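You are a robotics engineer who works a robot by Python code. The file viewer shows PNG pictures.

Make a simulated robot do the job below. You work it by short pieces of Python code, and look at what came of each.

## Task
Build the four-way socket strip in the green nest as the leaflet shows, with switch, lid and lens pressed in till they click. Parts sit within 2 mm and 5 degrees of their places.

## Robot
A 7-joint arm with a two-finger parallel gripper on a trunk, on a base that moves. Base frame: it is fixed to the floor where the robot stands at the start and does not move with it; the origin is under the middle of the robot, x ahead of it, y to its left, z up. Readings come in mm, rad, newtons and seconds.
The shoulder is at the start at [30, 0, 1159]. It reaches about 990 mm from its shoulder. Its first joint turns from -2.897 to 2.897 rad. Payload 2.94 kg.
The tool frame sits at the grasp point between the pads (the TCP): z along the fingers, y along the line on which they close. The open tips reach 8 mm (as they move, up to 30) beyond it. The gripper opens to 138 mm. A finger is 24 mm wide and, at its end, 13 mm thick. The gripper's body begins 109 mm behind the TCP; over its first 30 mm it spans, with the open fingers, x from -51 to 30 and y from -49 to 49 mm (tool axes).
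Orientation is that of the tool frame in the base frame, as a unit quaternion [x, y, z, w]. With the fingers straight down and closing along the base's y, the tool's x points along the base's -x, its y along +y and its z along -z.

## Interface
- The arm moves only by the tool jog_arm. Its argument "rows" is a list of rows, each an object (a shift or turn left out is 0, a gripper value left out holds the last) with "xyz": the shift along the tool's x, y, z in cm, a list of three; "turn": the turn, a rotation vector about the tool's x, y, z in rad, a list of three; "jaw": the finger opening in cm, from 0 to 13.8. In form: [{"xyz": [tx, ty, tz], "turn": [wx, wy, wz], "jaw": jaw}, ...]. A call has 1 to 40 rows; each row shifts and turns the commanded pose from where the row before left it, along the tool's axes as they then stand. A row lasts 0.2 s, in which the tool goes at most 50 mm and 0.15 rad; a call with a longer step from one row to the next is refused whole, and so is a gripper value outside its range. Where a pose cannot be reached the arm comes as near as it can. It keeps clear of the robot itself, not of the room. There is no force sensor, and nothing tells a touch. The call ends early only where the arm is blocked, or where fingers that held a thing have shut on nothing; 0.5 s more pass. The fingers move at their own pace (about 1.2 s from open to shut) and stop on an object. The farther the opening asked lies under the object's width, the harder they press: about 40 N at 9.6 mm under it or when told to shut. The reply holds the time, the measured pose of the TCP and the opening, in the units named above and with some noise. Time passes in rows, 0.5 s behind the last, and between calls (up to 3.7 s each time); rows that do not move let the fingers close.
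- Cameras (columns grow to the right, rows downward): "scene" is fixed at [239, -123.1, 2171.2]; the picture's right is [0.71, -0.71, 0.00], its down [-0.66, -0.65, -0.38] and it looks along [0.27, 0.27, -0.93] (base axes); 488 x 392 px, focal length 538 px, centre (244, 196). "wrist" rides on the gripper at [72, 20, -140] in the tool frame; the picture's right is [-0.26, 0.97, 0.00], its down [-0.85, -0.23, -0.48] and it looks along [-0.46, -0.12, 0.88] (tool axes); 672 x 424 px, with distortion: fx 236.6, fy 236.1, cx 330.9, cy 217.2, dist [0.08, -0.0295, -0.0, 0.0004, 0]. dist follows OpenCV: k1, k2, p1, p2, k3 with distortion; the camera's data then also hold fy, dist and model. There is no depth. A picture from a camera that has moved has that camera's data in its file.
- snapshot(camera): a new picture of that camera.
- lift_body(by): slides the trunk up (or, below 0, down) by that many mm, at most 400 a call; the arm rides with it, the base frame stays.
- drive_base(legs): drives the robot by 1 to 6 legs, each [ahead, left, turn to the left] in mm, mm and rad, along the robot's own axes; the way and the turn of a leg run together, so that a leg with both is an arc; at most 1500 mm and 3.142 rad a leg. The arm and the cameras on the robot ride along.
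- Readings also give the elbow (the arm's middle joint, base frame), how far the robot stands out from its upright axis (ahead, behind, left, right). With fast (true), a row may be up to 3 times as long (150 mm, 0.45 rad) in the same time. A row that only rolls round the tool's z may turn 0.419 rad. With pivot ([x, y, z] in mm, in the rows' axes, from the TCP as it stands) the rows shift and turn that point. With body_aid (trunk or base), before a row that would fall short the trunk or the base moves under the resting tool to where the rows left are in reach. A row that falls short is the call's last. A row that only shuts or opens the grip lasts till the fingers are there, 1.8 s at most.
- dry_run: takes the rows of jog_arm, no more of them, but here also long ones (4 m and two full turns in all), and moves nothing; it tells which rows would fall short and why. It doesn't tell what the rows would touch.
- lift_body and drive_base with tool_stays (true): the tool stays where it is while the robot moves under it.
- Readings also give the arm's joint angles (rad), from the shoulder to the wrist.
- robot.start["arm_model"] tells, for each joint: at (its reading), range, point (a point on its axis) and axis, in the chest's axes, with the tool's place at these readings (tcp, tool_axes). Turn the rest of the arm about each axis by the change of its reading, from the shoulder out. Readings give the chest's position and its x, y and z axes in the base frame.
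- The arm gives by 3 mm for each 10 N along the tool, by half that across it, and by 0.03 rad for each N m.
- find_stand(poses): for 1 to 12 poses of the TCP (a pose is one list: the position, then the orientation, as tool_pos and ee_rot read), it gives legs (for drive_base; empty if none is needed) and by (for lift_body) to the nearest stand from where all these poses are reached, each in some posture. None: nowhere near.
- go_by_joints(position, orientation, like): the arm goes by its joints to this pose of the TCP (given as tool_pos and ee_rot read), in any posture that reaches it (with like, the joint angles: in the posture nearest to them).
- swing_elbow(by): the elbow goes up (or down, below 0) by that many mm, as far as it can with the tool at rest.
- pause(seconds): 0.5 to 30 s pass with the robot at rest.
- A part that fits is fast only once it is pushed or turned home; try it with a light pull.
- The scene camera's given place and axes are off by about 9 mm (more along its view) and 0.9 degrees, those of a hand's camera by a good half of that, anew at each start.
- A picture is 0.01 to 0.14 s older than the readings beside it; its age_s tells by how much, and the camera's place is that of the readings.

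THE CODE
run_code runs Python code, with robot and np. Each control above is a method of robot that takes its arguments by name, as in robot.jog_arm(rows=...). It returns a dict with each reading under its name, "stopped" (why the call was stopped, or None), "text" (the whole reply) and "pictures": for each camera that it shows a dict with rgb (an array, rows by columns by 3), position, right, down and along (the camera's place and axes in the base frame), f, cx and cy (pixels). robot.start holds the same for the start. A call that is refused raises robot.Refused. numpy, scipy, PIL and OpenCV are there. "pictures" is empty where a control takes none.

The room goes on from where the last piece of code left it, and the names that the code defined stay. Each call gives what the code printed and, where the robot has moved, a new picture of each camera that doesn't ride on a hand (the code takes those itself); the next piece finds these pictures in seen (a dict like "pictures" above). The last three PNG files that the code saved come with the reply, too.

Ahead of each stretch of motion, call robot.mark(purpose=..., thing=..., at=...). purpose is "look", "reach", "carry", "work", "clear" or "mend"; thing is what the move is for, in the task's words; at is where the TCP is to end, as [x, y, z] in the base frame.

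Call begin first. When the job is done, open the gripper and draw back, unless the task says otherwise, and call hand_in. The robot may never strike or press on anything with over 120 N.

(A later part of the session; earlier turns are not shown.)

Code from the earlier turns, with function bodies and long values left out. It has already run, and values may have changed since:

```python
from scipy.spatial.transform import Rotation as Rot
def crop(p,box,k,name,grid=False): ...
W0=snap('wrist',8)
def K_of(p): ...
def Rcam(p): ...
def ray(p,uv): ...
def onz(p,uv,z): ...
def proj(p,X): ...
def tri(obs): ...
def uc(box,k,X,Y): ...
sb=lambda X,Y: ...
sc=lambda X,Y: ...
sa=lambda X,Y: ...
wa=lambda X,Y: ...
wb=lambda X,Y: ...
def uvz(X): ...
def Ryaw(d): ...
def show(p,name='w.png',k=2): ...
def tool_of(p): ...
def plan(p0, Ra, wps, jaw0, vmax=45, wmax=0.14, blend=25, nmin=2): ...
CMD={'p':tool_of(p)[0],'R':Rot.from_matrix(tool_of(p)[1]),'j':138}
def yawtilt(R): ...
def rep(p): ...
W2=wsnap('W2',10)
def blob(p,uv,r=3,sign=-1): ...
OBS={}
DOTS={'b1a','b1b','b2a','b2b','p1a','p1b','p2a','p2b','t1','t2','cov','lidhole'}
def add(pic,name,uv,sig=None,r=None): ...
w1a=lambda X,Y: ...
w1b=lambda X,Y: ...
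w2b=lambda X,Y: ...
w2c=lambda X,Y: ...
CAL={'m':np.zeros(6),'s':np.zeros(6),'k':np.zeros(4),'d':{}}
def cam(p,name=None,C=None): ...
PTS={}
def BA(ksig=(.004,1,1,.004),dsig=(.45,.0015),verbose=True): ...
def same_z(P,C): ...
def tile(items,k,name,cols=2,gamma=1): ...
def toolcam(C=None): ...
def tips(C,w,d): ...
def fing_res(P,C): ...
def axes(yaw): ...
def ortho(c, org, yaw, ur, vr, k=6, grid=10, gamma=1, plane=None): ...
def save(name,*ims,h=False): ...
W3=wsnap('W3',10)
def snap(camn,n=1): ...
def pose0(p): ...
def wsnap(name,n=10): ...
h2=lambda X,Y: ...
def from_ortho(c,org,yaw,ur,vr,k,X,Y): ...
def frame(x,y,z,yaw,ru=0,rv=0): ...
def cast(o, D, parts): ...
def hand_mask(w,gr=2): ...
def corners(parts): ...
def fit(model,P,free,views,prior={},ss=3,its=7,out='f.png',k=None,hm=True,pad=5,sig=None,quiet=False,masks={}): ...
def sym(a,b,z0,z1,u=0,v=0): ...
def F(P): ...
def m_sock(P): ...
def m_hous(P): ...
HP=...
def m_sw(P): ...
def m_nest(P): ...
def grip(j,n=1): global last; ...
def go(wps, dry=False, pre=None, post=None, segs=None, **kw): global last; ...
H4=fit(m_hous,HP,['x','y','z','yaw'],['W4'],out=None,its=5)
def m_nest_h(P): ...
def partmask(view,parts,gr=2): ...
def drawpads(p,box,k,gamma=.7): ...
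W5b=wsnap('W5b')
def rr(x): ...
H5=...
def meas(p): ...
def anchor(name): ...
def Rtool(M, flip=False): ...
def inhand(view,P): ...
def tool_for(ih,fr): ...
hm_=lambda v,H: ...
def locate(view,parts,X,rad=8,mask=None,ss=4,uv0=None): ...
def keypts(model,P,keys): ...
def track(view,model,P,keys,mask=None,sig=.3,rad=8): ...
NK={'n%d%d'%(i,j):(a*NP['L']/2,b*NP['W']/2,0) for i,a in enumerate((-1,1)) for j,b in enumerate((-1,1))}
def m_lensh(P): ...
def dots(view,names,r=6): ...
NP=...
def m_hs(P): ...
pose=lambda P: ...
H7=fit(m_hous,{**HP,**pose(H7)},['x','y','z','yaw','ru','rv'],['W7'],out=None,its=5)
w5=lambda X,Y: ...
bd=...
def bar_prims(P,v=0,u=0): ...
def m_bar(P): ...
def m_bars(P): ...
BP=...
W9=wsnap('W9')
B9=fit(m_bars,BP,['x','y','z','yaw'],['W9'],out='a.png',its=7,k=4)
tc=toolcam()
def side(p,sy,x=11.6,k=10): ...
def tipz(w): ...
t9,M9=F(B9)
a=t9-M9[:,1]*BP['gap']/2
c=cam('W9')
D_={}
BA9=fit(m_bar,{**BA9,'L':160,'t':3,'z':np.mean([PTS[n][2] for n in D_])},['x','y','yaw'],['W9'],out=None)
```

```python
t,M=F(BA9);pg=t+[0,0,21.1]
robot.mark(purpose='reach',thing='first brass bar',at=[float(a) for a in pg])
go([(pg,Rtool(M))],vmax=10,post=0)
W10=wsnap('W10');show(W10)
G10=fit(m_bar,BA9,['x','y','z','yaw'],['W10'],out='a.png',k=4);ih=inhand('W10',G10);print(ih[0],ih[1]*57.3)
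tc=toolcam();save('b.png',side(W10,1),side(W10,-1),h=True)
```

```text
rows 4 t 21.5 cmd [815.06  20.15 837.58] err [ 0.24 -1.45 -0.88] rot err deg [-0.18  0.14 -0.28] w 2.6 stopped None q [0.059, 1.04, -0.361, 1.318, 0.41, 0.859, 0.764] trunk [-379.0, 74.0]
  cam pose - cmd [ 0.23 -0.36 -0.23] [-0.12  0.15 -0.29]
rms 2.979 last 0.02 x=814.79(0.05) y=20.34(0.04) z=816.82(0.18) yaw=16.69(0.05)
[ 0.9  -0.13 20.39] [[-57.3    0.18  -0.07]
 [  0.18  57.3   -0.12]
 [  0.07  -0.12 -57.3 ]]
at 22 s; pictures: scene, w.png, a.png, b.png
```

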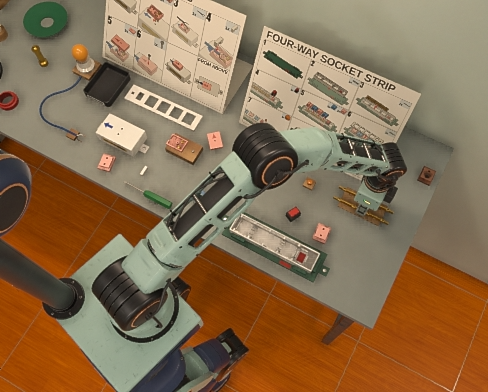

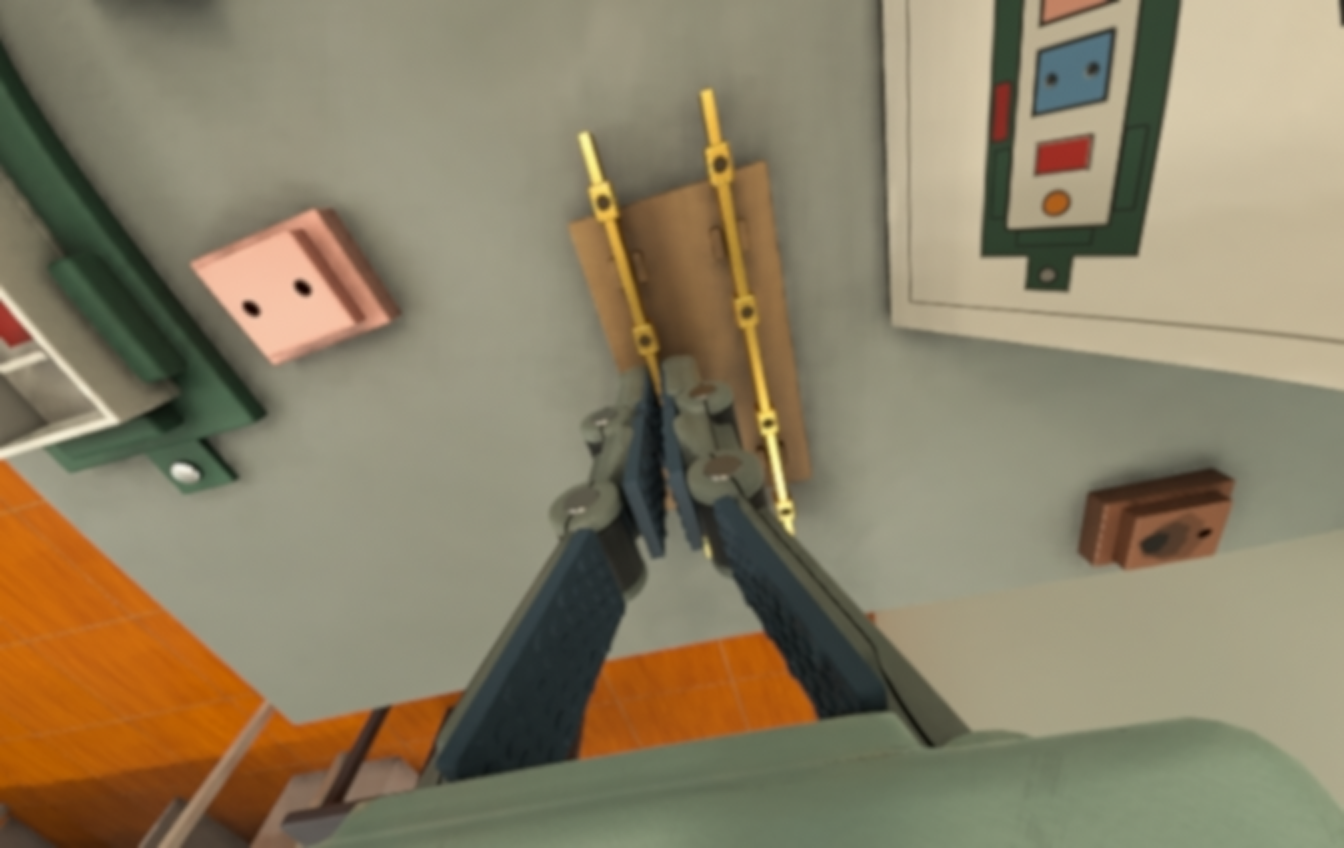

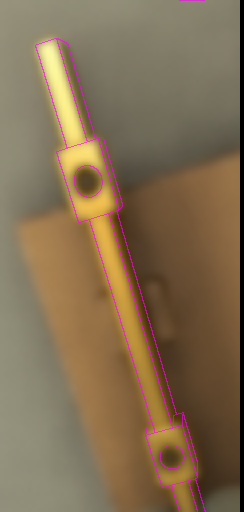

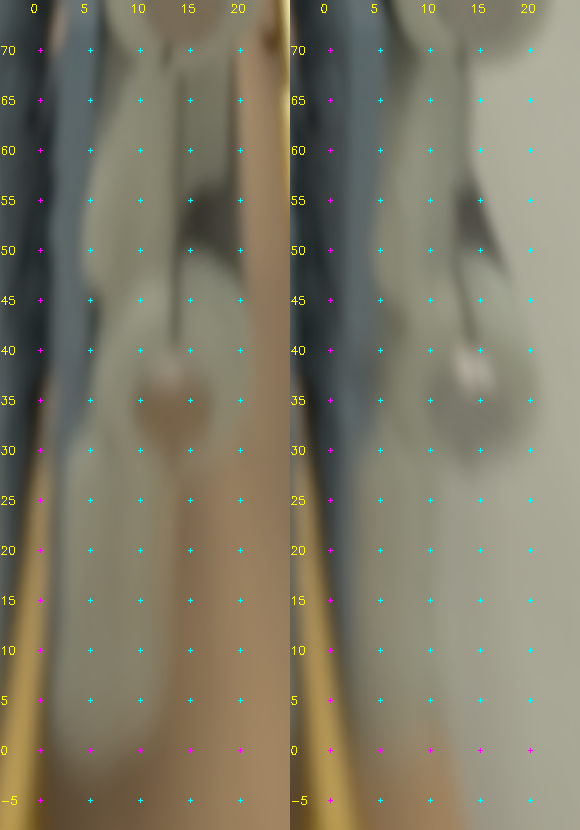

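```python
CMD['p']=CMD['p']+[.17,-.96,-.13];CMD['R']=meas(W10)[1]
HF=dict(HP,x=583.8,y=118.4,z=830.0,yaw=16.68,ru=0,rv=0)
def hpt(u,v,z,H=None):
    t,M=F(H or HF);return t+M@np.array([u,v,z],float)
Rh=Rtool(F(HF)[1]);pt=hpt(-23+.9,-9.5,34)
robot.mark(purpose='carry',thing='first brass bar into its forks',at=[float(a) for a in hpt(-22,-9.5,27)])
p=CMD['p']
go([(p+[0,0,46],None),(pt+[0,0,22],Rh)],vmax=40,blend=18,segs=[([(pt,None)],dict(vmax=14))])
W11=wsnap('W11');show(W11)
def held(view,ih,P):
    t,R=cam(view)['T'];a=t+R@ih[0];M=R@ih[1];yaw=np.degrees(np.arctan2(M[1,1],M[0,1]));r=np.degrees(Rot.from_matrix(frame(0,0,0,yaw)[1].T@M).as_rotvec())
    return {**P,'x':a[0],'y':a[1],'z':a[2],'yaw':yaw,'ru':r[0],'rv':r[1]}
def rel(P,H):
    t,M=F(H);a,N=F(P);return M.T@(a-t),np.degrees(Rot.from_matrix(M.T@N).as_rotvec())
G11=held('W11',ih,G10)
H11=fit(m_hous,HF,['x','y','z','yaw'],['W11'],out=None,masks={'W11':partmask('W11',m_bar(G11),3)})
G11=fit(lambda P:m_bar(P)+m_hous(H11),G11,['x','y','z','yaw'],['W11'],out='a.png',k=5,masks={'W11':~partmask('W11',m_bar(G11),9)})
print(inhand('W11',G11)[0],rel(G11,H11))
```

```text
rows 13 t 24.6 cmd [568.36 136.84 864.  ] err [-0.76 -1.04  0.9 ] rot err deg [0.32 0.05 0.41] w 2.6 stopped None q [-0.145, 0.506, -0.314, 2.358, 0.492, 0.335, 0.679] trunk [-379.0, 74.0]
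  cam pose - cmd [-2.   -1.58  1.45] [ 0.27 -0.01  0.26]
rms 2.499 last 0.03 x=584.01(0.01) y=118.62(0.01) z=829.97(0.04) yaw=16.80(0.01)
rms 3.430 last 0.13 x=566.98(0.10) y=136.87(0.07) z=844.90(0.30) yaw=16.97(0.11)
[ 0.93 -0.19 19.89] (array([-22.4 , -11.03,  14.93]), array([0.17, 0.26, 0.17]))
at 25 s; pictures: scene, w.png, a.png
```

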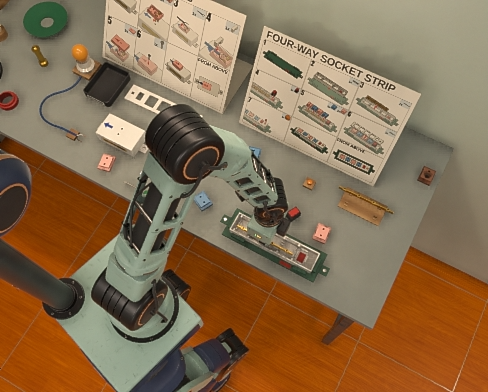

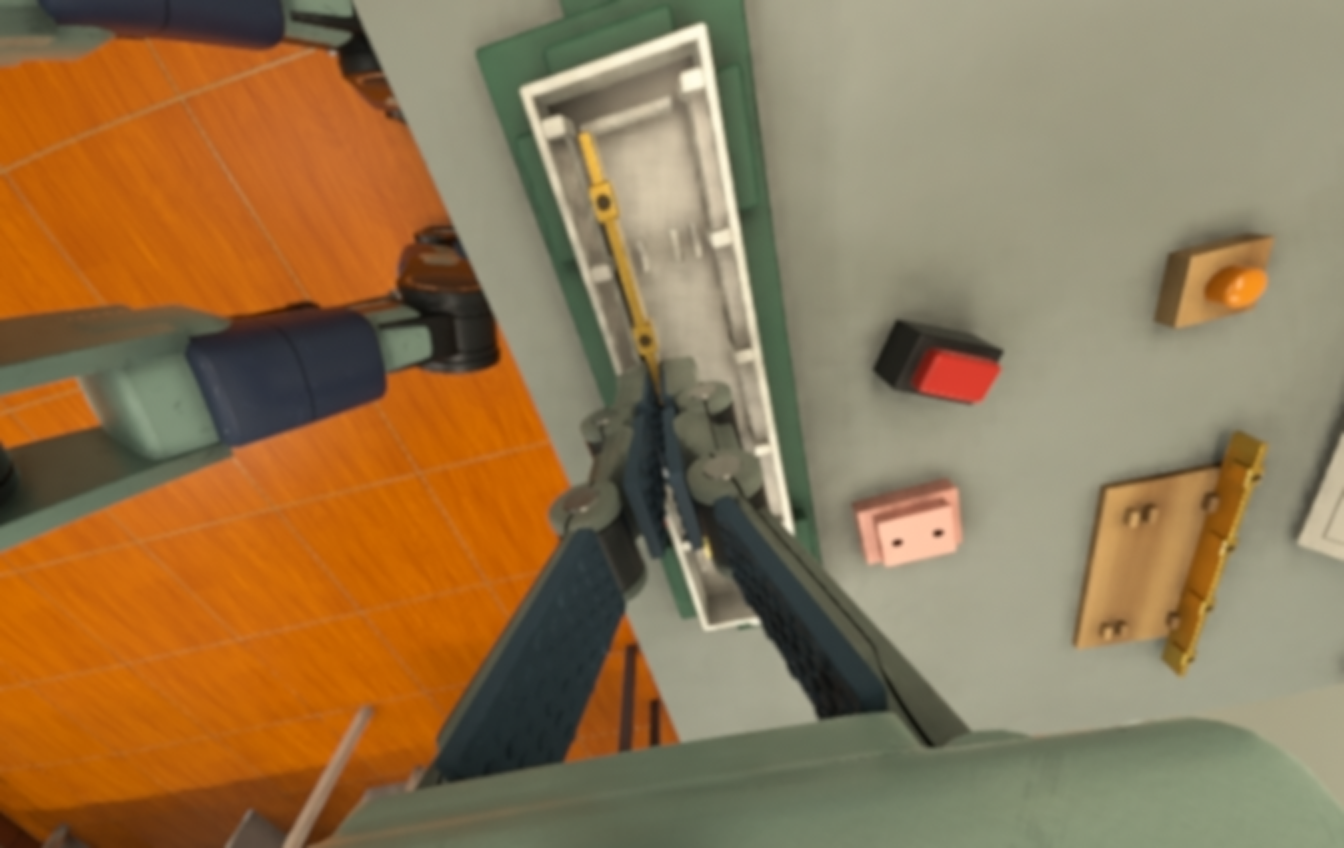

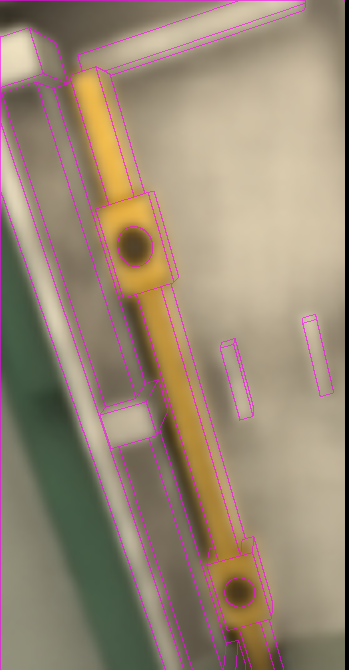

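```python
def nudge(du,dv,dz,ru=0,rv=0,yaw=0,H=None):
    M=F(H or HF)[1];return (CMD['p']+M@np.array([du,dv,dz],float),Rot.from_rotvec(M@np.radians([ru,rv,yaw]))*CMD['R'])
def toolrel(view,H):
    t,R=cam(view)['T'];a,M=F(H);Rn=Rtool(M) if (R[:,1]@M[:,1])>0 else Rtool(M,True);return M.T@(t-a),M.T@np.degrees((Rot.from_matrix(R)*Rn.inv()).as_rotvec())
print(toolrel('W11',H11))
ihb=(np.array([.9,-.15,20.2]),inhand('W10',G10)[1])
def barcheck(name,ihb,extra=[]):
    G=held(name,ihb,G10)
    H=fit(m_hous,HF,['x','y','z','yaw'],[name],out=None,masks={name:partmask(name,m_bar(G)+extra,3)})
    G=fit(lambda P:m_bar(P)+extra+m_hous(H),G,['x','y','z','yaw'],[name],out='a.png',k=7,masks={name:~partmask(name,m_bar(G),22)})
    print('in hand',inhand(name,G)[0],'bar in housing',rel(G,H),'by grip',rel(held(name,ihb,G10),H),'tool',toolrel(name,H));return G,H
go([nudge(-.55,1.5,-7.3,-.15,-.1,-.12)],vmax=5)
W12=wsnap('W12');G12,H12=barcheck('W12',ihb)
```

```text
(array([-21.4 , -10.85,  34.81]), array([0.04, 0.19, 0.11]))
rows 3 t 25.7 cmd [569.64 137.8  856.7 ] err [-0.34 -1.1   1.6 ] rot err deg [0.5  0.18 0.43] w 2.6 stopped None q [-0.136, 0.531, -0.3, 2.347, 0.504, 0.326, 0.675] trunk [-379.0, 74.0]
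  cam pose - cmd [-1.4   0.28  1.57] [0.54 0.04 0.29]
rms 2.381 last 0.01 x=584.38(0.02) y=118.62(0.01) z=829.53(0.03) yaw=16.70(0.01)
rms 2.543 last 0.01 x=568.57(0.08) y=138.45(0.05) z=837.94(0.21) yaw=16.92(0.08)
in hand [ 0.94 -0.16 19.83] bar in housing (array([-23.54,  -9.44,   8.41]), array([-0.  ,  0.33,  0.22])) by grip (array([-23.5 ,  -9.44,   8.04]), array([-0.  ,  0.33,  0.28])) tool (array([-22.51,  -9.24,  28.23]), array([-0.12,  0.26,  0.1 ]))
at 26 s; pictures: scene, a.png
```

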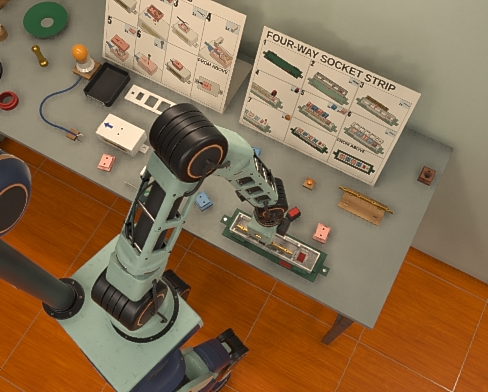

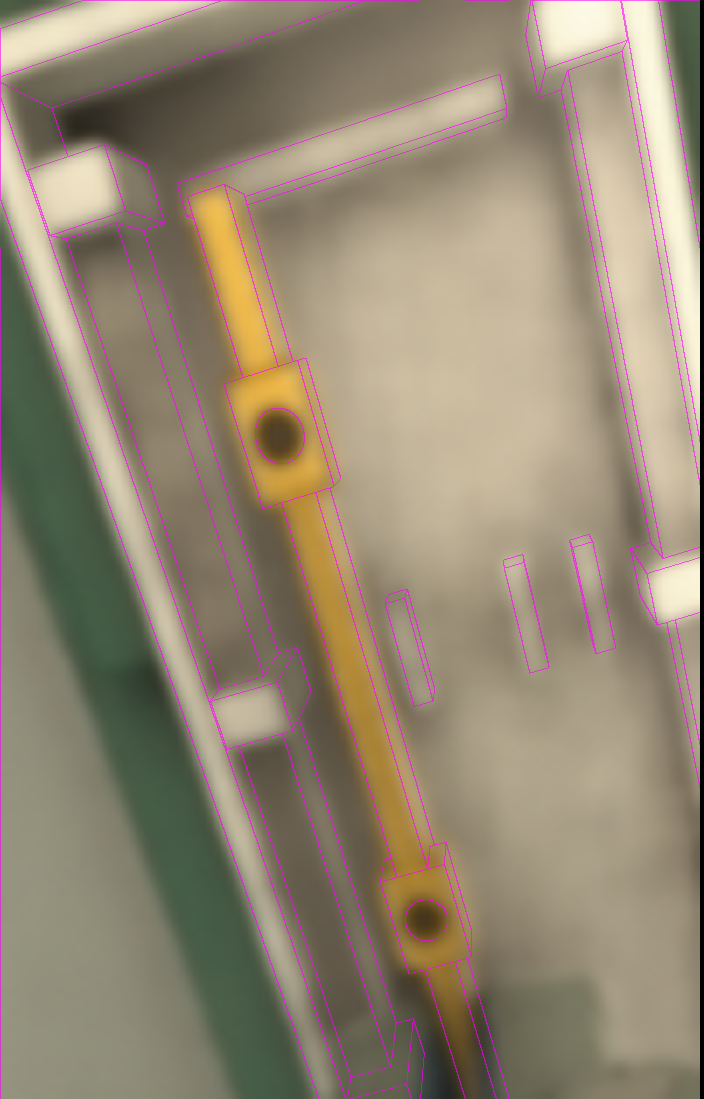

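```python
def m_fork(P): return [(F(P),[sym(P['fl'],P['ft'],-P['floor'],-P['fz'],u=P[k],v=P['fo']+s_*P['fv']+e*P['fg']) for k in('f1','f2') for s_ in(1,-1) for e in(1,-1)])]
for v,H in(('W4',H4),('W7',H7),('W5b',H5)):
    H=fit(m_hous,{**HP,**pose(H)},['x','y','z','yaw'],[v],out=None,its=4,quiet=True)
    fit(m_fork,{**H,'fl':10,'ft':2,'fo':0},['fo','fv','fg','ft','f1','f2'],[v],out='b.png' if v=='W7' else None,pad=3,k=6)
go([nudge(.5,0,-1.6,0,-.15,-.2)],vmax=5,nmin=1)
W13=wsnap('W13');G13,H13=barcheck('W13',ihb)
```

```text
rms 2.580 last 0.03 fo=-0.07(0.03) fv=9.50(0.03) fg=3.45(0.03) ft=2.28(0.08) f1=-64.90(0.07) f2=18.66(0.10)
rms 2.807 last 0.04 fo=-0.06(0.03) fv=9.52(0.03) fg=3.46(0.03) ft=2.34(0.08) f1=-65.00(0.07) f2=18.52(0.11)
rms 2.792 last 0.04 fo=0.21(0.06) fv=9.59(0.06) fg=3.37(0.06) ft=2.16(0.16) f1=-64.64(5.00) f2=19.38(0.11)
rows 2 t 26.5 cmd [569.78 137.32 855.1 ] err [-0.58 -0.62  3.1 ] rot err deg [ 0.47 -0.21  0.15] w 2.6 stopped None q [-0.141, 0.531, -0.302, 2.349, 0.506, 0.319, 0.682] trunk [-379.0, 74.0]
  cam pose - cmd [-1.99  0.53  2.41] [ 0.43 -0.09  0.12]
rms 2.400 last 0.01 x=584.31(0.01) y=118.39(0.01) z=828.71(0.03) yaw=16.75(0.01)
rms 2.545 last 0.04 x=568.49(0.08) y=138.10(0.05) z=836.69(0.22) yaw=16.58(0.08)
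in hand [ 0.89 -0.19 20.25] bar in housing (array([-23.42,  -9.47,   7.97]), array([ 0.15,  0.08, -0.17])) by grip (array([-23.43,  -9.42,   8.02]), array([ 0.15,  0.08, -0.12])) tool (array([-22.53,  -9.29,  28.22]), array([ 0.03,  0.01, -0.3 ]))
at 26 s; pictures: scene, b.png, a.png
```

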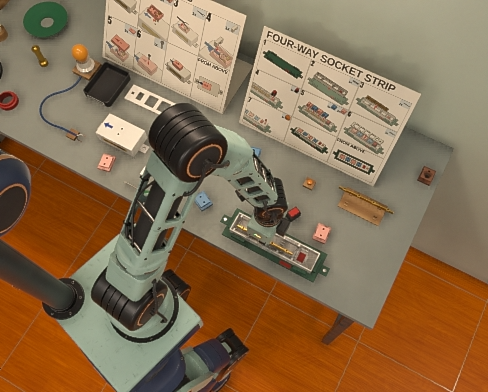

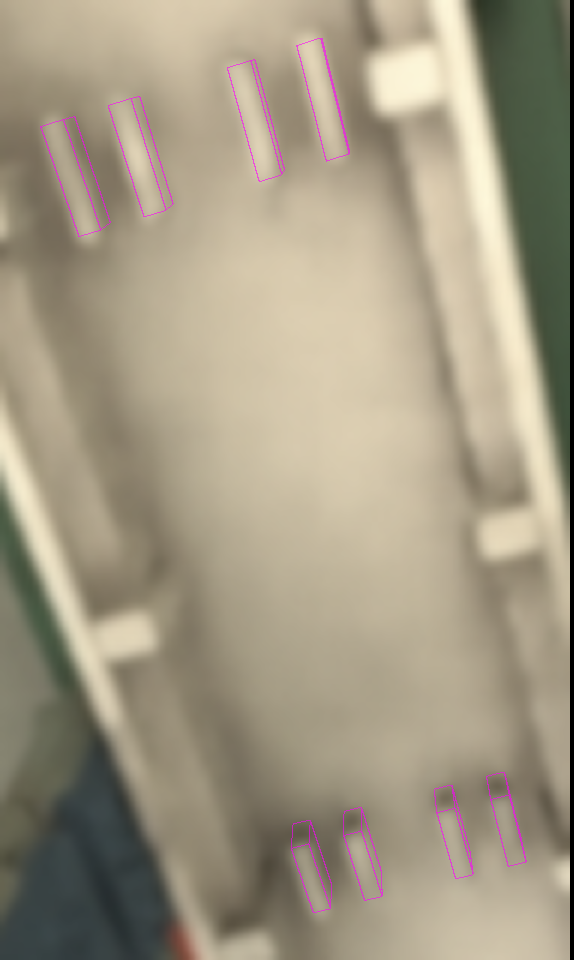

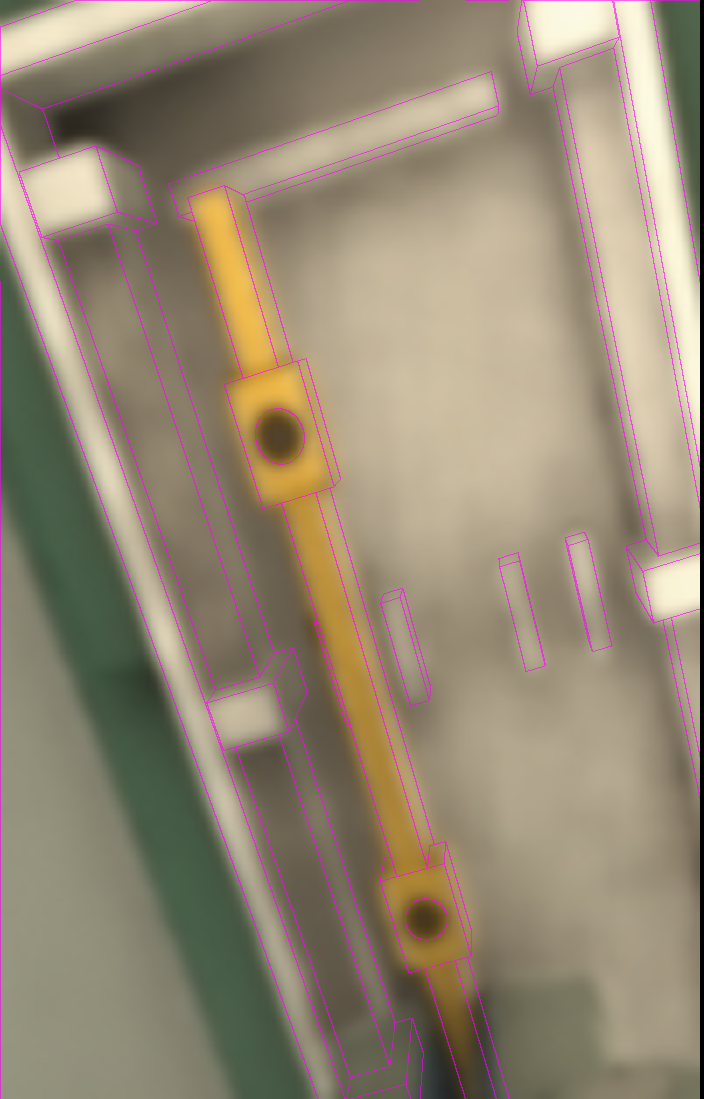

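```python
go([nudge(0,0,3.2,0,0,0)],vmax=5,nmin=1)
W14=wsnap('W14');G14,H14=barcheck('W14',ihb)
```

```text
rows 2 t 27.2 cmd [569.78 137.32 858.3 ] err [ 0.92 -0.62 -1.3 ] rot err deg [ 0.4  -0.3   0.31] w 2.6 stopped None q [-0.14, 0.527, -0.302, 2.351, 0.506, 0.316, 0.681] trunk [-379.0, 74.0]
  cam pose - cmd [-0.62 -0.1  -0.11] [ 0.3  -0.24  0.12]
rms 2.394 last 0.01 x=584.51(0.01) y=118.73(0.01) z=829.69(0.03) yaw=16.72(0.01)
rms 2.536 last 0.04 x=569.40(0.08) y=137.85(0.05) z=837.60(0.22) yaw=16.58(0.08)
in hand [ 0.9  -0.27 20.23] bar in housing (array([-22.65,  -8.96,   7.91]), array([ 0.21, -0.01, -0.14])) by grip (array([-22.65,  -8.84,   7.94]), array([ 0.21, -0.01, -0.04])) tool (array([-21.78,  -8.73,  28.14]), array([ 0.09, -0.08, -0.22]))
at 27 s; pictures: scene, a.png
```

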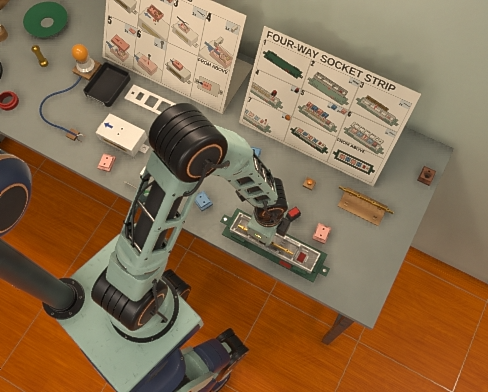

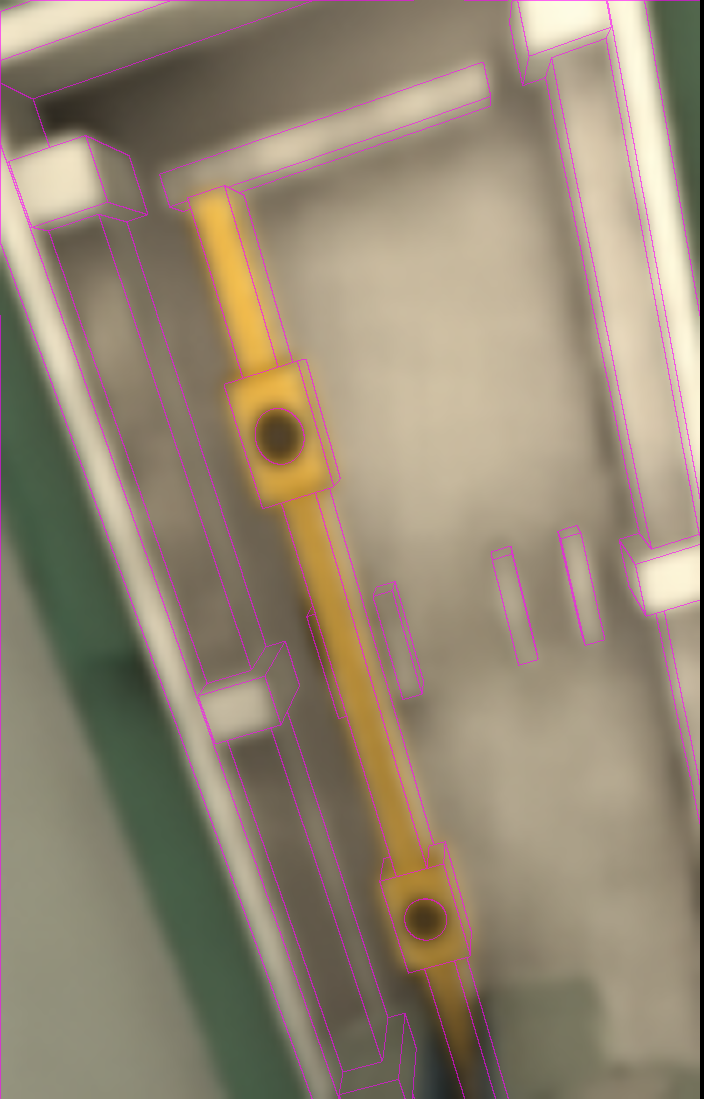

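```python
go([nudge(-.2,-.7,.7,0,0,0)],vmax=5,nmin=1)
W15=wsnap('W15');G15,H15=barcheck('W15',ihb)
```

```text
rows 2 t 27.9 cmd [569.05 137.31 859.  ] err [ 1.15 -0.01  0.5 ] rot err deg [ 0.31 -0.23  0.22] w 2.6 stopped None q [-0.141, 0.527, -0.302, 2.354, 0.508, 0.314, 0.681] trunk [-379.0, 74.0]
  cam pose - cmd [-0.84  0.28 -1.  ] [ 0.28 -0.35  0.12]
rms 2.295 last 0.01 x=584.41(0.01) y=118.60(0.01) z=830.61(0.03) yaw=16.70(0.01)
rms 2.467 last 0.02 x=568.69(0.08) y=138.16(0.05) z=838.71(0.21) yaw=16.53(0.08)
in hand [ 0.9  -0.26 20.12] bar in housing (array([-23.25,  -9.43,   8.1 ]), array([ 0.21, -0.05, -0.17])) by grip (array([-23.25,  -9.32,   8.02]), array([ 0.21, -0.05, -0.05])) tool (array([-22.39,  -9.21,  28.23]), array([ 0.09, -0.12, -0.23]))
at 28 s; pictures: scene, a.png
```

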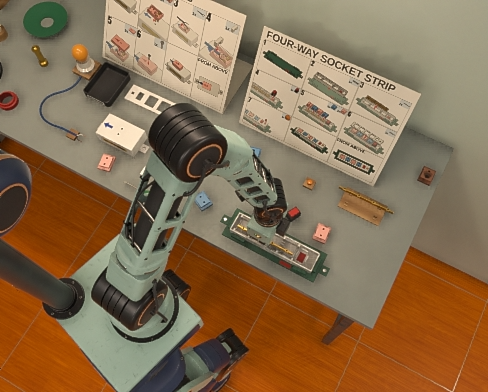

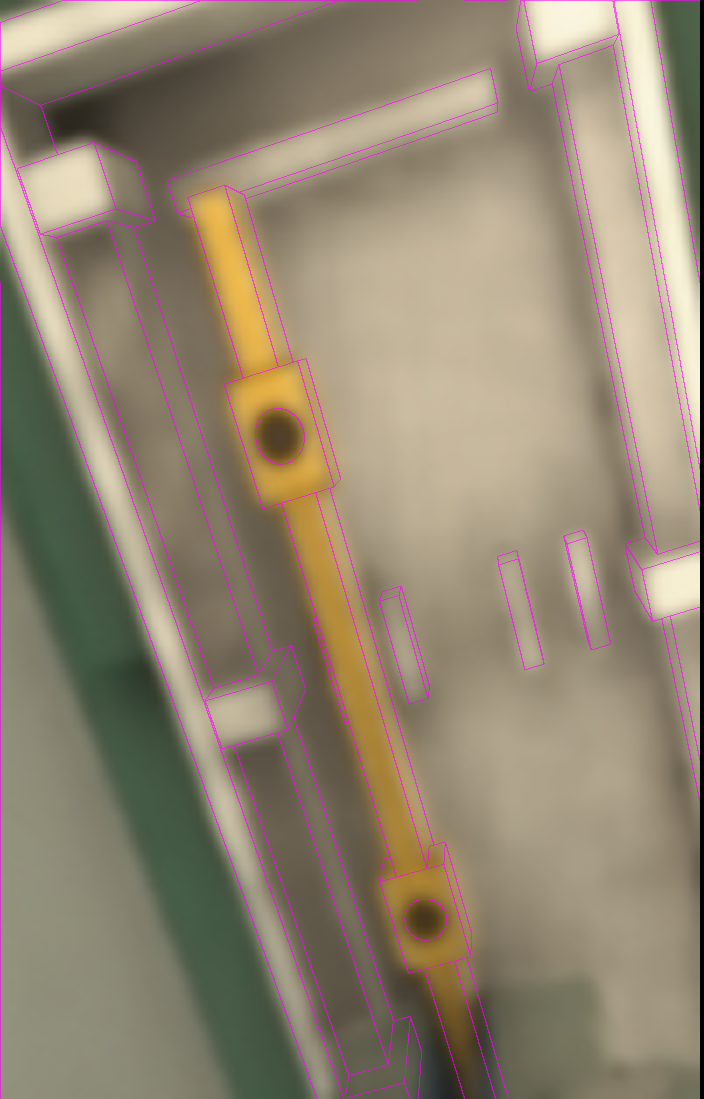

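```python
robot.mark(purpose='clear',thing='first brass bar',at=[float(a) for a in CMD['p']])
grip(4.5)
W16=wsnap('W16');crop(W16,(230,0,400,240),5,'b.png')
def inH(P,u,v,z,H=None,**k):
    H=H or HF;a=hpt(u,v,z,H);return {**P,'x':a[0],'y':a[1],'z':a[2],'yaw':H['yaw'],'ru':0,'rv':0,**k}
G=inH(G10,-23,-9.5,-7.6,H15)
H16=fit(m_hous,H15,['x','y','z','yaw'],['W16'],out=None,masks={'W16':partmask('W16',m_bar(G),3)})
G16=fit(lambda P:m_bar(P)+m_hous(H16),G,['x','y','z','yaw'],['W16'],out='a.png',k=7,masks={'W16':~partmask('W16',m_bar(G),22)});print(rel(G16,H16),toolrel('W16',H16))
```

```text
grip w 3.4 [570.3, 137.4, 859.6] None t 28.5
  cam pose - cmd [-0.69  0.4  -0.81] [ 0.3  -0.36  0.12]
rms 2.373 last 0.01 x=584.24(0.02) y=118.41(0.01) z=830.55(0.03) yaw=16.71(0.01)
rms 2.643 last 0.65 x=567.84(0.10) y=137.76(0.07) z=828.43(0.35) yaw=16.70(0.10)
(array([-23.25, -10.15,  -2.11]), array([ 0.  ,  0.  , -0.02])) (array([-22.58,  -8.89,  28.38]), array([ 0.12, -0.15, -0.24]))
at 29 s; pictures: scene, b.png, a.png
```

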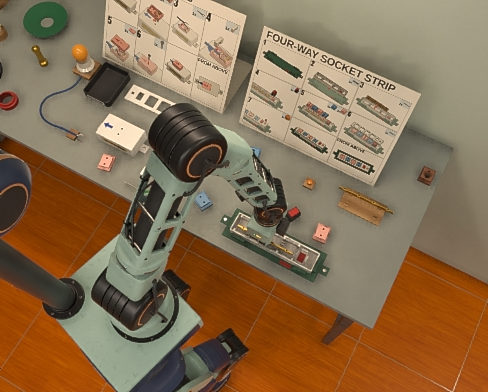

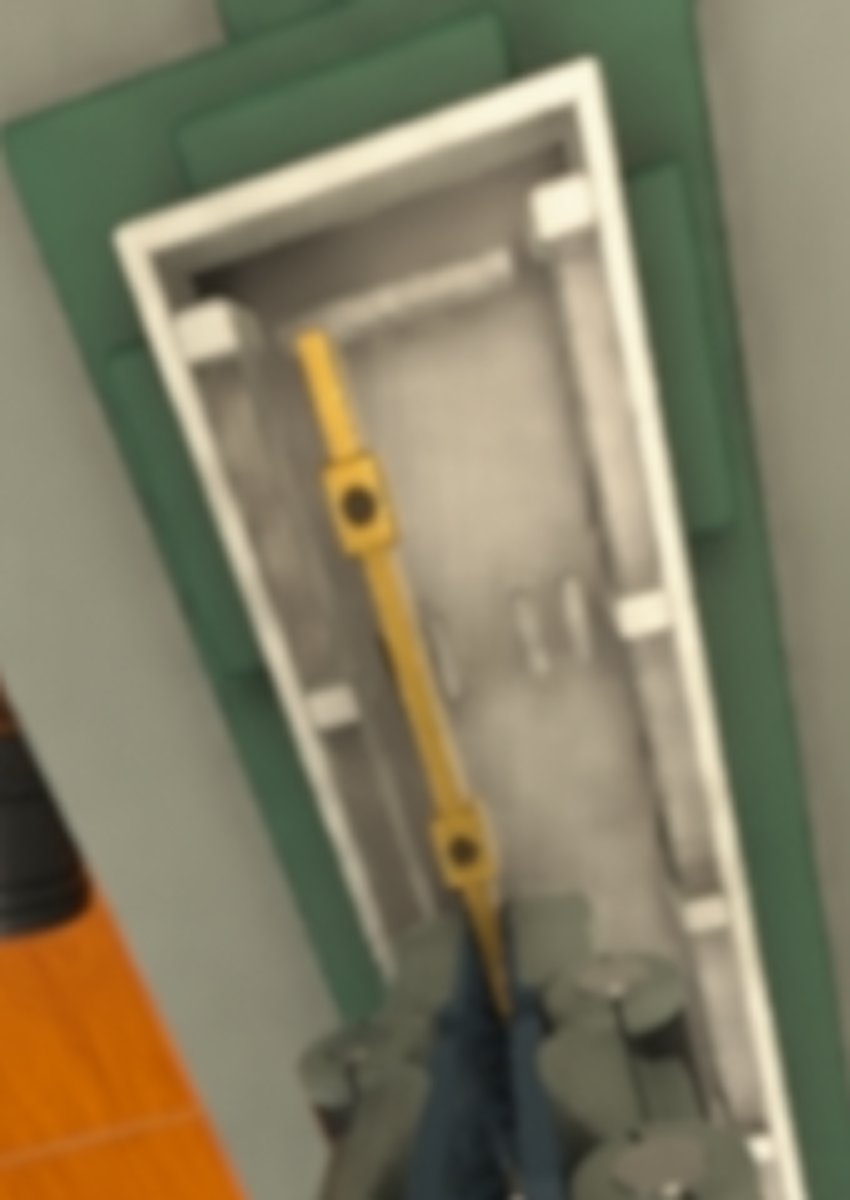

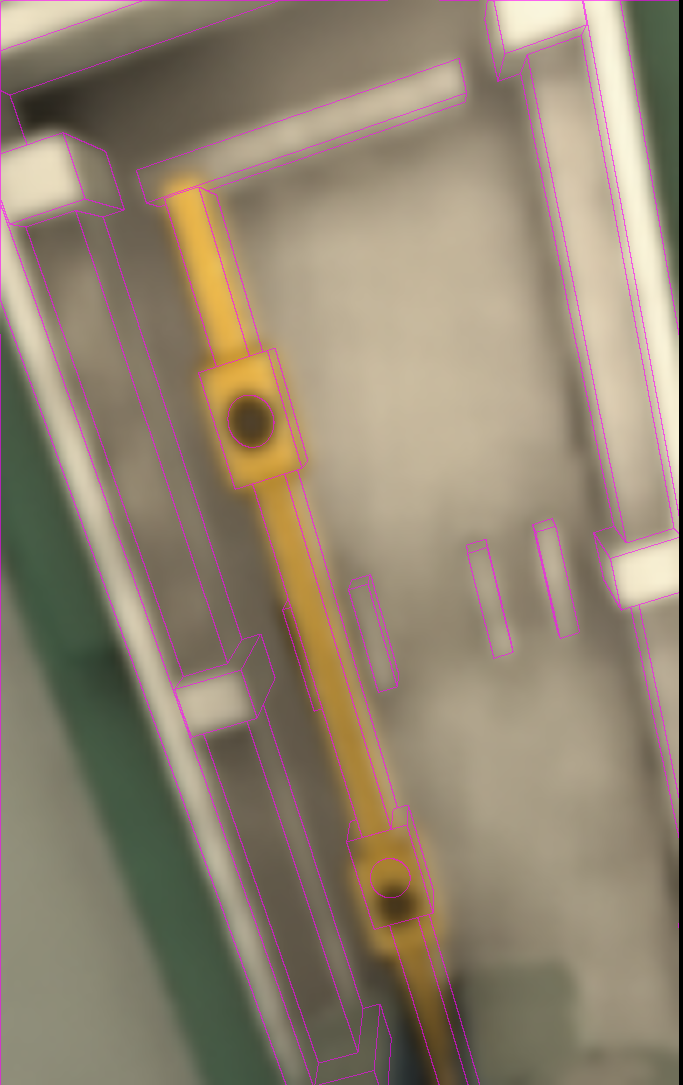

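```python
G16,H16=barcheck('W16',ihb)
robot.mark(purpose='carry',thing='first brass bar into its forks',at=[float(a) for a in CMD['p']+[0,0,1.4]])
go([nudge(.1,-.4,1.4,0,0,.05)],vmax=5,nmin=1)
W17=wsnap('W17');G17,H17=barcheck('W17',ihb)
```

```text
rms 2.346 last 0.02 x=584.23(0.02) y=118.41(0.01) z=830.49(0.03) yaw=16.71(0.01)
rms 2.463 last 0.02 x=568.77(0.08) y=138.25(0.05) z=838.85(0.21) yaw=16.51(0.08)
in hand [ 0.93 -0.27 20.07] bar in housing (array([-23.45,  -9.11,   8.36]), array([ 0.24, -0.08, -0.2 ])) by grip (array([-23.42,  -8.98,   8.24]), array([ 0.24, -0.08, -0.05])) tool (array([-22.57,  -8.88,  28.44]), array([ 0.12, -0.15, -0.24]))
rows 2 t 29.2 cmd [568.7 137.1 860.4] err [ 0.8 -0.7  0.5] rot err deg [ 0.31 -0.23  0.17] w 3.4 stopped None q [-0.145, 0.522, -0.305, 2.354, 0.504, 0.318, 0.684] trunk [-379.0, 74.0]
  cam pose - cmd [-0.26  1.27 -0.14] [ 0.32 -0.2   0.05]
rms 2.371 last 0.02 x=583.96(0.02) y=118.33(0.01) z=830.68(0.03) yaw=16.77(0.01)
rms 2.487 last 0.08 x=568.44(0.08) y=138.11(0.05) z=840.77(0.22) yaw=16.55(0.08)
in hand [ 0.94 -0.2  19.74] bar in housing (array([-23.41,  -9.16,  10.1 ]), array([ 0.17, -0.02, -0.23])) by grip (array([-23.37,  -9.1 ,   9.64]), array([ 0.17, -0.02, -0.11])) tool (array([-22.5 ,  -8.98,  29.84]), array([ 0.05, -0.09, -0.29]))
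at 29 s; pictures: scene, a.png
```

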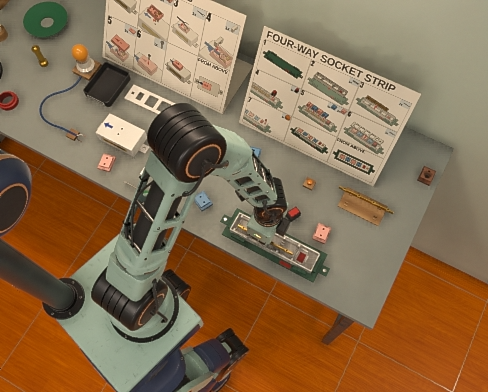

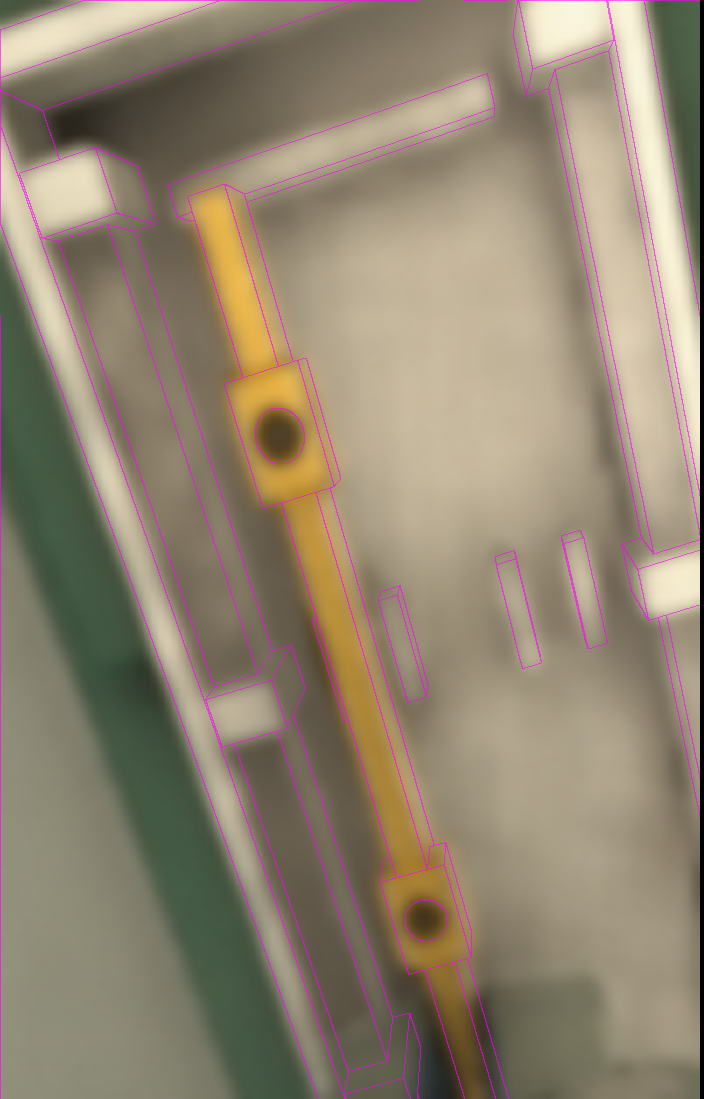

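```python
go([nudge(.25,-.42,0,0,0,.15)],vmax=5,nmin=1)
W18=wsnap('W18');G18,H18=barcheck('W18',ihb)
a,r_=rel(G18,H18)
if abs(a[0]+23)<.6 and abs(a[1]+9.5)+abs(r_[2])*.73<.42:
    robot.mark(purpose='clear',thing='first brass bar',at=[float(x) for x in CMD['p']])
    grip(7.7)
    W19=wsnap('W19');crop(W19,(230,0,400,300),4,'b.png')
    G=inH(G10,-23,-9.5,-7.6,H18)
    H19=fit(m_hous,H18,['x','y','z','yaw'],['W19'],out=None,masks={'W19':partmask('W19',m_bar(G),3)})
    G19=fit(lambda P:m_bar(P)+m_hous(H19),G,['x','y','z','yaw'],['W19'],out='a.png',k=7,masks={'W19':~partmask('W19',m_bar(G),22)});print(rel(G19,H19),toolrel('W19',H19))
```

```text
rows 2 t 29.7 cmd [568.37 136.74 860.4 ] err [ 1.23 -0.34  0.5 ] rot err deg [ 0.31 -0.23  0.02] w 3.4 stopped None q [-0.145, 0.522, -0.307, 2.354, 0.504, 0.318, 0.684] trunk [-379.0, 74.0]
  cam pose - cmd [ 0.2   1.7  -0.23] [ 0.3  -0.21 -0.09]
rms 2.339 last 0.02 x=583.83(0.02) y=118.22(0.01) z=830.75(0.03) yaw=16.80(0.01)
rms 2.453 last 0.08 x=568.33(0.07) y=137.97(0.05) z=840.37(0.22) yaw=16.57(0.07)
in hand [ 0.92 -0.29 20.12] bar in housing (array([-23.38,  -9.14,   9.63]), array([ 0.17, -0.03, -0.23])) by grip (array([-23.36,  -9.  ,   9.54]), array([ 0.17, -0.03, -0.08])) tool (array([-22.5 ,  -8.87,  29.74]), array([ 0.05, -0.1 , -0.26]))
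at 30 s; pictures: scene, a.png
```

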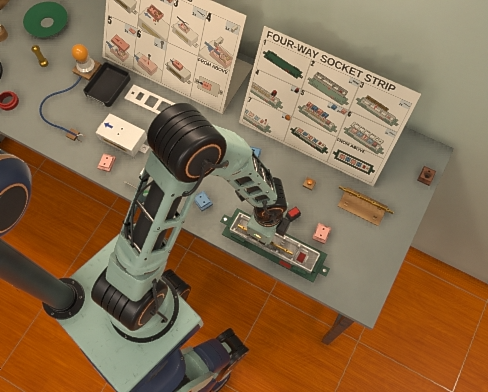

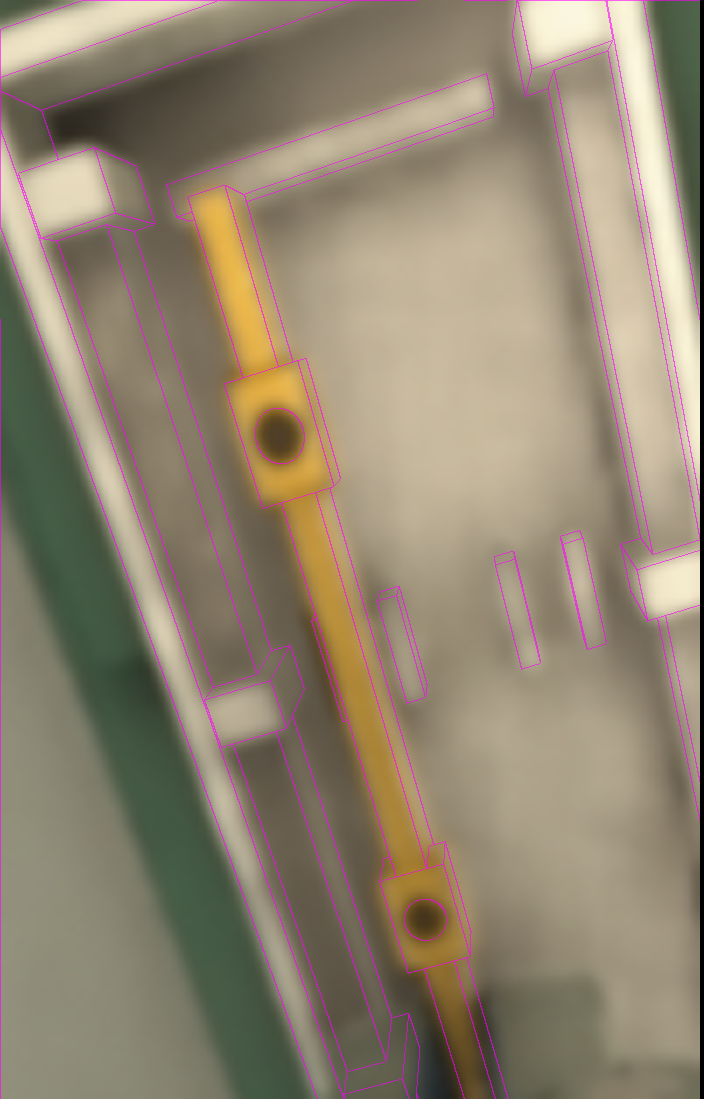

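```python
go([nudge(.3,-.55,0,0,0,.1)],vmax=5,nmin=1)
W18=wsnap('W18b');G18,H18=barcheck('W18b',ihb)
a,r_=rel(G18,H18)
if abs(a[0]+23)<.7 and abs(a[1]+9.5)+abs(r_[2])*.73<.5:
    robot.mark(purpose='clear',thing='first brass bar',at=[float(x) for x in CMD['p']])
    grip(7.7)
    W19=wsnap('W19');crop(W19,(230,0,400,300),4,'b.png')
    G=inH(G10,-23,-9.5,-7.6,H18)
    H19=fit(m_hous,H18,['x','y','z','yaw'],['W19'],out=None,masks={'W19':partmask('W19',m_bar(G),3)})
    G19=fit(lambda P:m_bar(P)+m_hous(H19),G,['x','y','z','yaw'],['W19'],out='a.png',k=7,masks={'W19':~partmask('W19',m_bar(G),22)});print(rel(G19,H19),toolrel('W19',H19))
```

```text
rows 2 t 30.5 cmd [567.93 136.3  860.4 ] err [ 0.37  0.4  -0.1 ] rot err deg [ 0.31 -0.23 -0.08] w 3.4 stopped None q [-0.147, 0.518, -0.309, 2.36, 0.503, 0.318, 0.686] trunk [-379.0, 74.0]
  cam pose - cmd [-0.8   1.27  0.77] [ 0.23 -0.39 -0.19]
rms 2.435 last 0.01 x=584.08(0.02) y=117.92(0.01) z=829.86(0.03) yaw=16.83(0.01)
rms 2.691 last 0.03 x=567.40(0.08) y=137.66(0.05) z=840.79(0.27) yaw=16.65(0.08)
in hand [ 0.93 -0.17 19.83] bar in housing (array([-23.73, -10.25,  10.93]), array([ 0.22, -0.07, -0.18])) by grip (array([-23.7 , -10.22,  10.56]), array([ 0.22, -0.07, -0.08])) tool (array([-22.84, -10.11,  30.76]), array([ 0.1 , -0.14, -0.26]))
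at 31 s; pictures: scene, a.png
```

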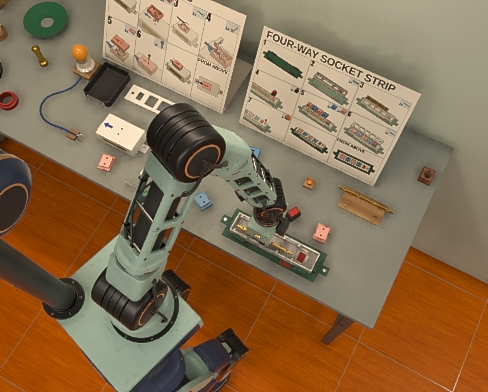

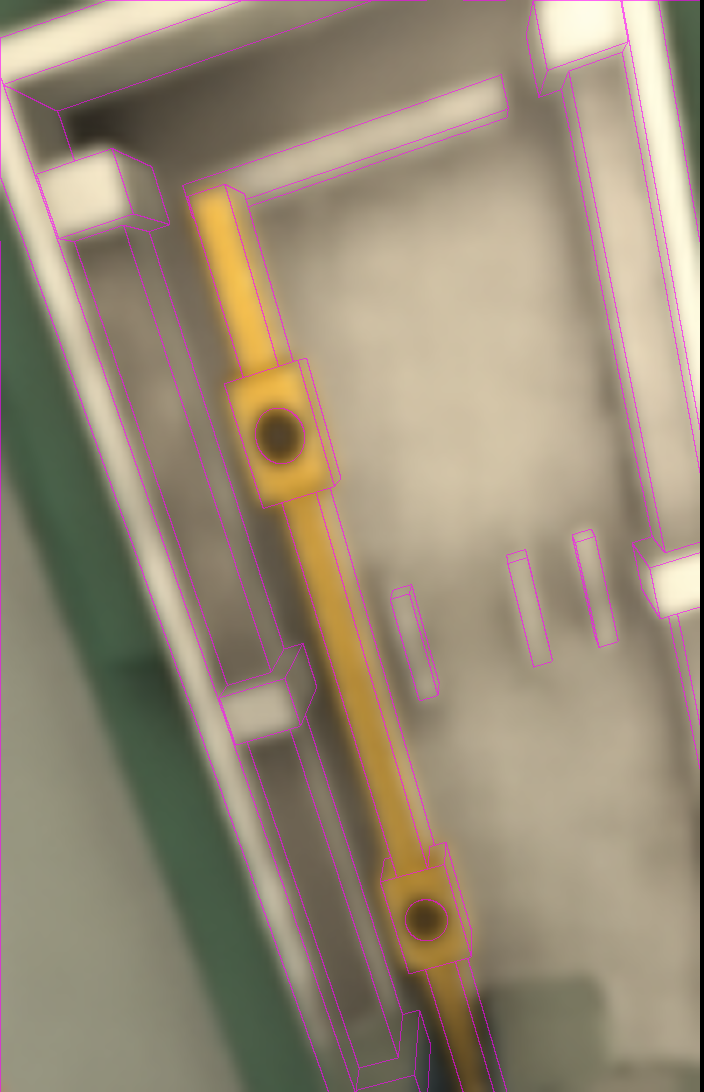

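```python
def bar_release(tag,v0,H,extra=[]):
    robot.mark(purpose='clear',thing='brass bar',at=[float(x) for x in CMD['p']])
    grip(7.7)
    p=wsnap(tag);crop(p,(230,0,400,300),4,'b.png')
    G=inH(G10,-23,v0,-7.6,H)
    H=fit(m_hous,H,['x','y','z','yaw'],[tag],out=None,masks={tag:partmask(tag,m_bar(G)+extra,3)})
    G=fit(lambda P:m_bar(P)+extra+m_hous(H),G,['x','y','z','yaw'],[tag],out='a.png',k=7,masks={tag:~partmask(tag,m_bar(G),22)});print(rel(G,H),toolrel(tag,H))
for i in range(2):
    go([nudge(.5,.9,-.6,0,0,.05) if i==0 else nudge(np.clip(-23-a[0],-.4,.4),np.clip(-9.5-a[1],-.45,.45),0)],vmax=5,nmin=1)
    n='W18c%d'%i;wsnap(n);G18,H18=barcheck(n,ihb);a,r_=rel(G18,H18)
    if abs(a[0]+23)<.8 and abs(a[1]+9.5)+abs(r_[2])*.73<.55:
        bar_release('W19',-9.5,H18);break
```

```text
rows 2 t 31.0 cmd [568.93 136.08 859.8 ] err [-0.43 -0.38  0.2 ] rot err deg [ 0.31 -0.23 -0.04] w 3.4 stopped None q [-0.143, 0.522, -0.305, 2.356, 0.504, 0.318, 0.682] trunk [-379.0, 74.0]
  cam pose - cmd [-1.84  0.99  0.61] [ 0.36 -0.24 -0.2 ]
rms 2.269 last 0.01 x=583.88(0.01) y=118.10(0.01) z=830.48(0.03) yaw=16.88(0.01)
rms 2.441 last 0.05 x=567.75(0.07) y=137.08(0.05) z=840.02(0.23) yaw=16.73(0.07)
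in hand [ 0.92 -0.2  20.05] bar in housing (array([-22.85,  -9.92,   9.54]), array([ 0.18, -0.01, -0.15])) by grip (array([-22.83,  -9.87,   9.39]), array([ 0.19, -0.01, -0.07])) tool (array([-21.95,  -9.75,  29.59]), array([ 0.06, -0.08, -0.25]))
grip w 8.2 [569.0, 136.1, 860.1] None t 31.8
  cam pose - cmd [-0.84  1.19 -0.44] [ 0.39 -0.32  0.25]
rms 2.503 last 0.01 x=583.79(0.02) y=117.87(0.01) z=830.10(0.03) yaw=16.65(0.01)
rms 2.511 last 0.00 x=567.75(0.06) y=137.12(0.05) z=823.51(0.23) yaw=16.77(0.06)
(array([-23.04,  -9.85,  -6.59]), array([0.  , 0.  , 0.12])) (array([-22.16,  -9.14,  29.66]), array([ 0.11, -0.16,  0.27]))
at 32 s; pictures: scene, b.png, a.png
```

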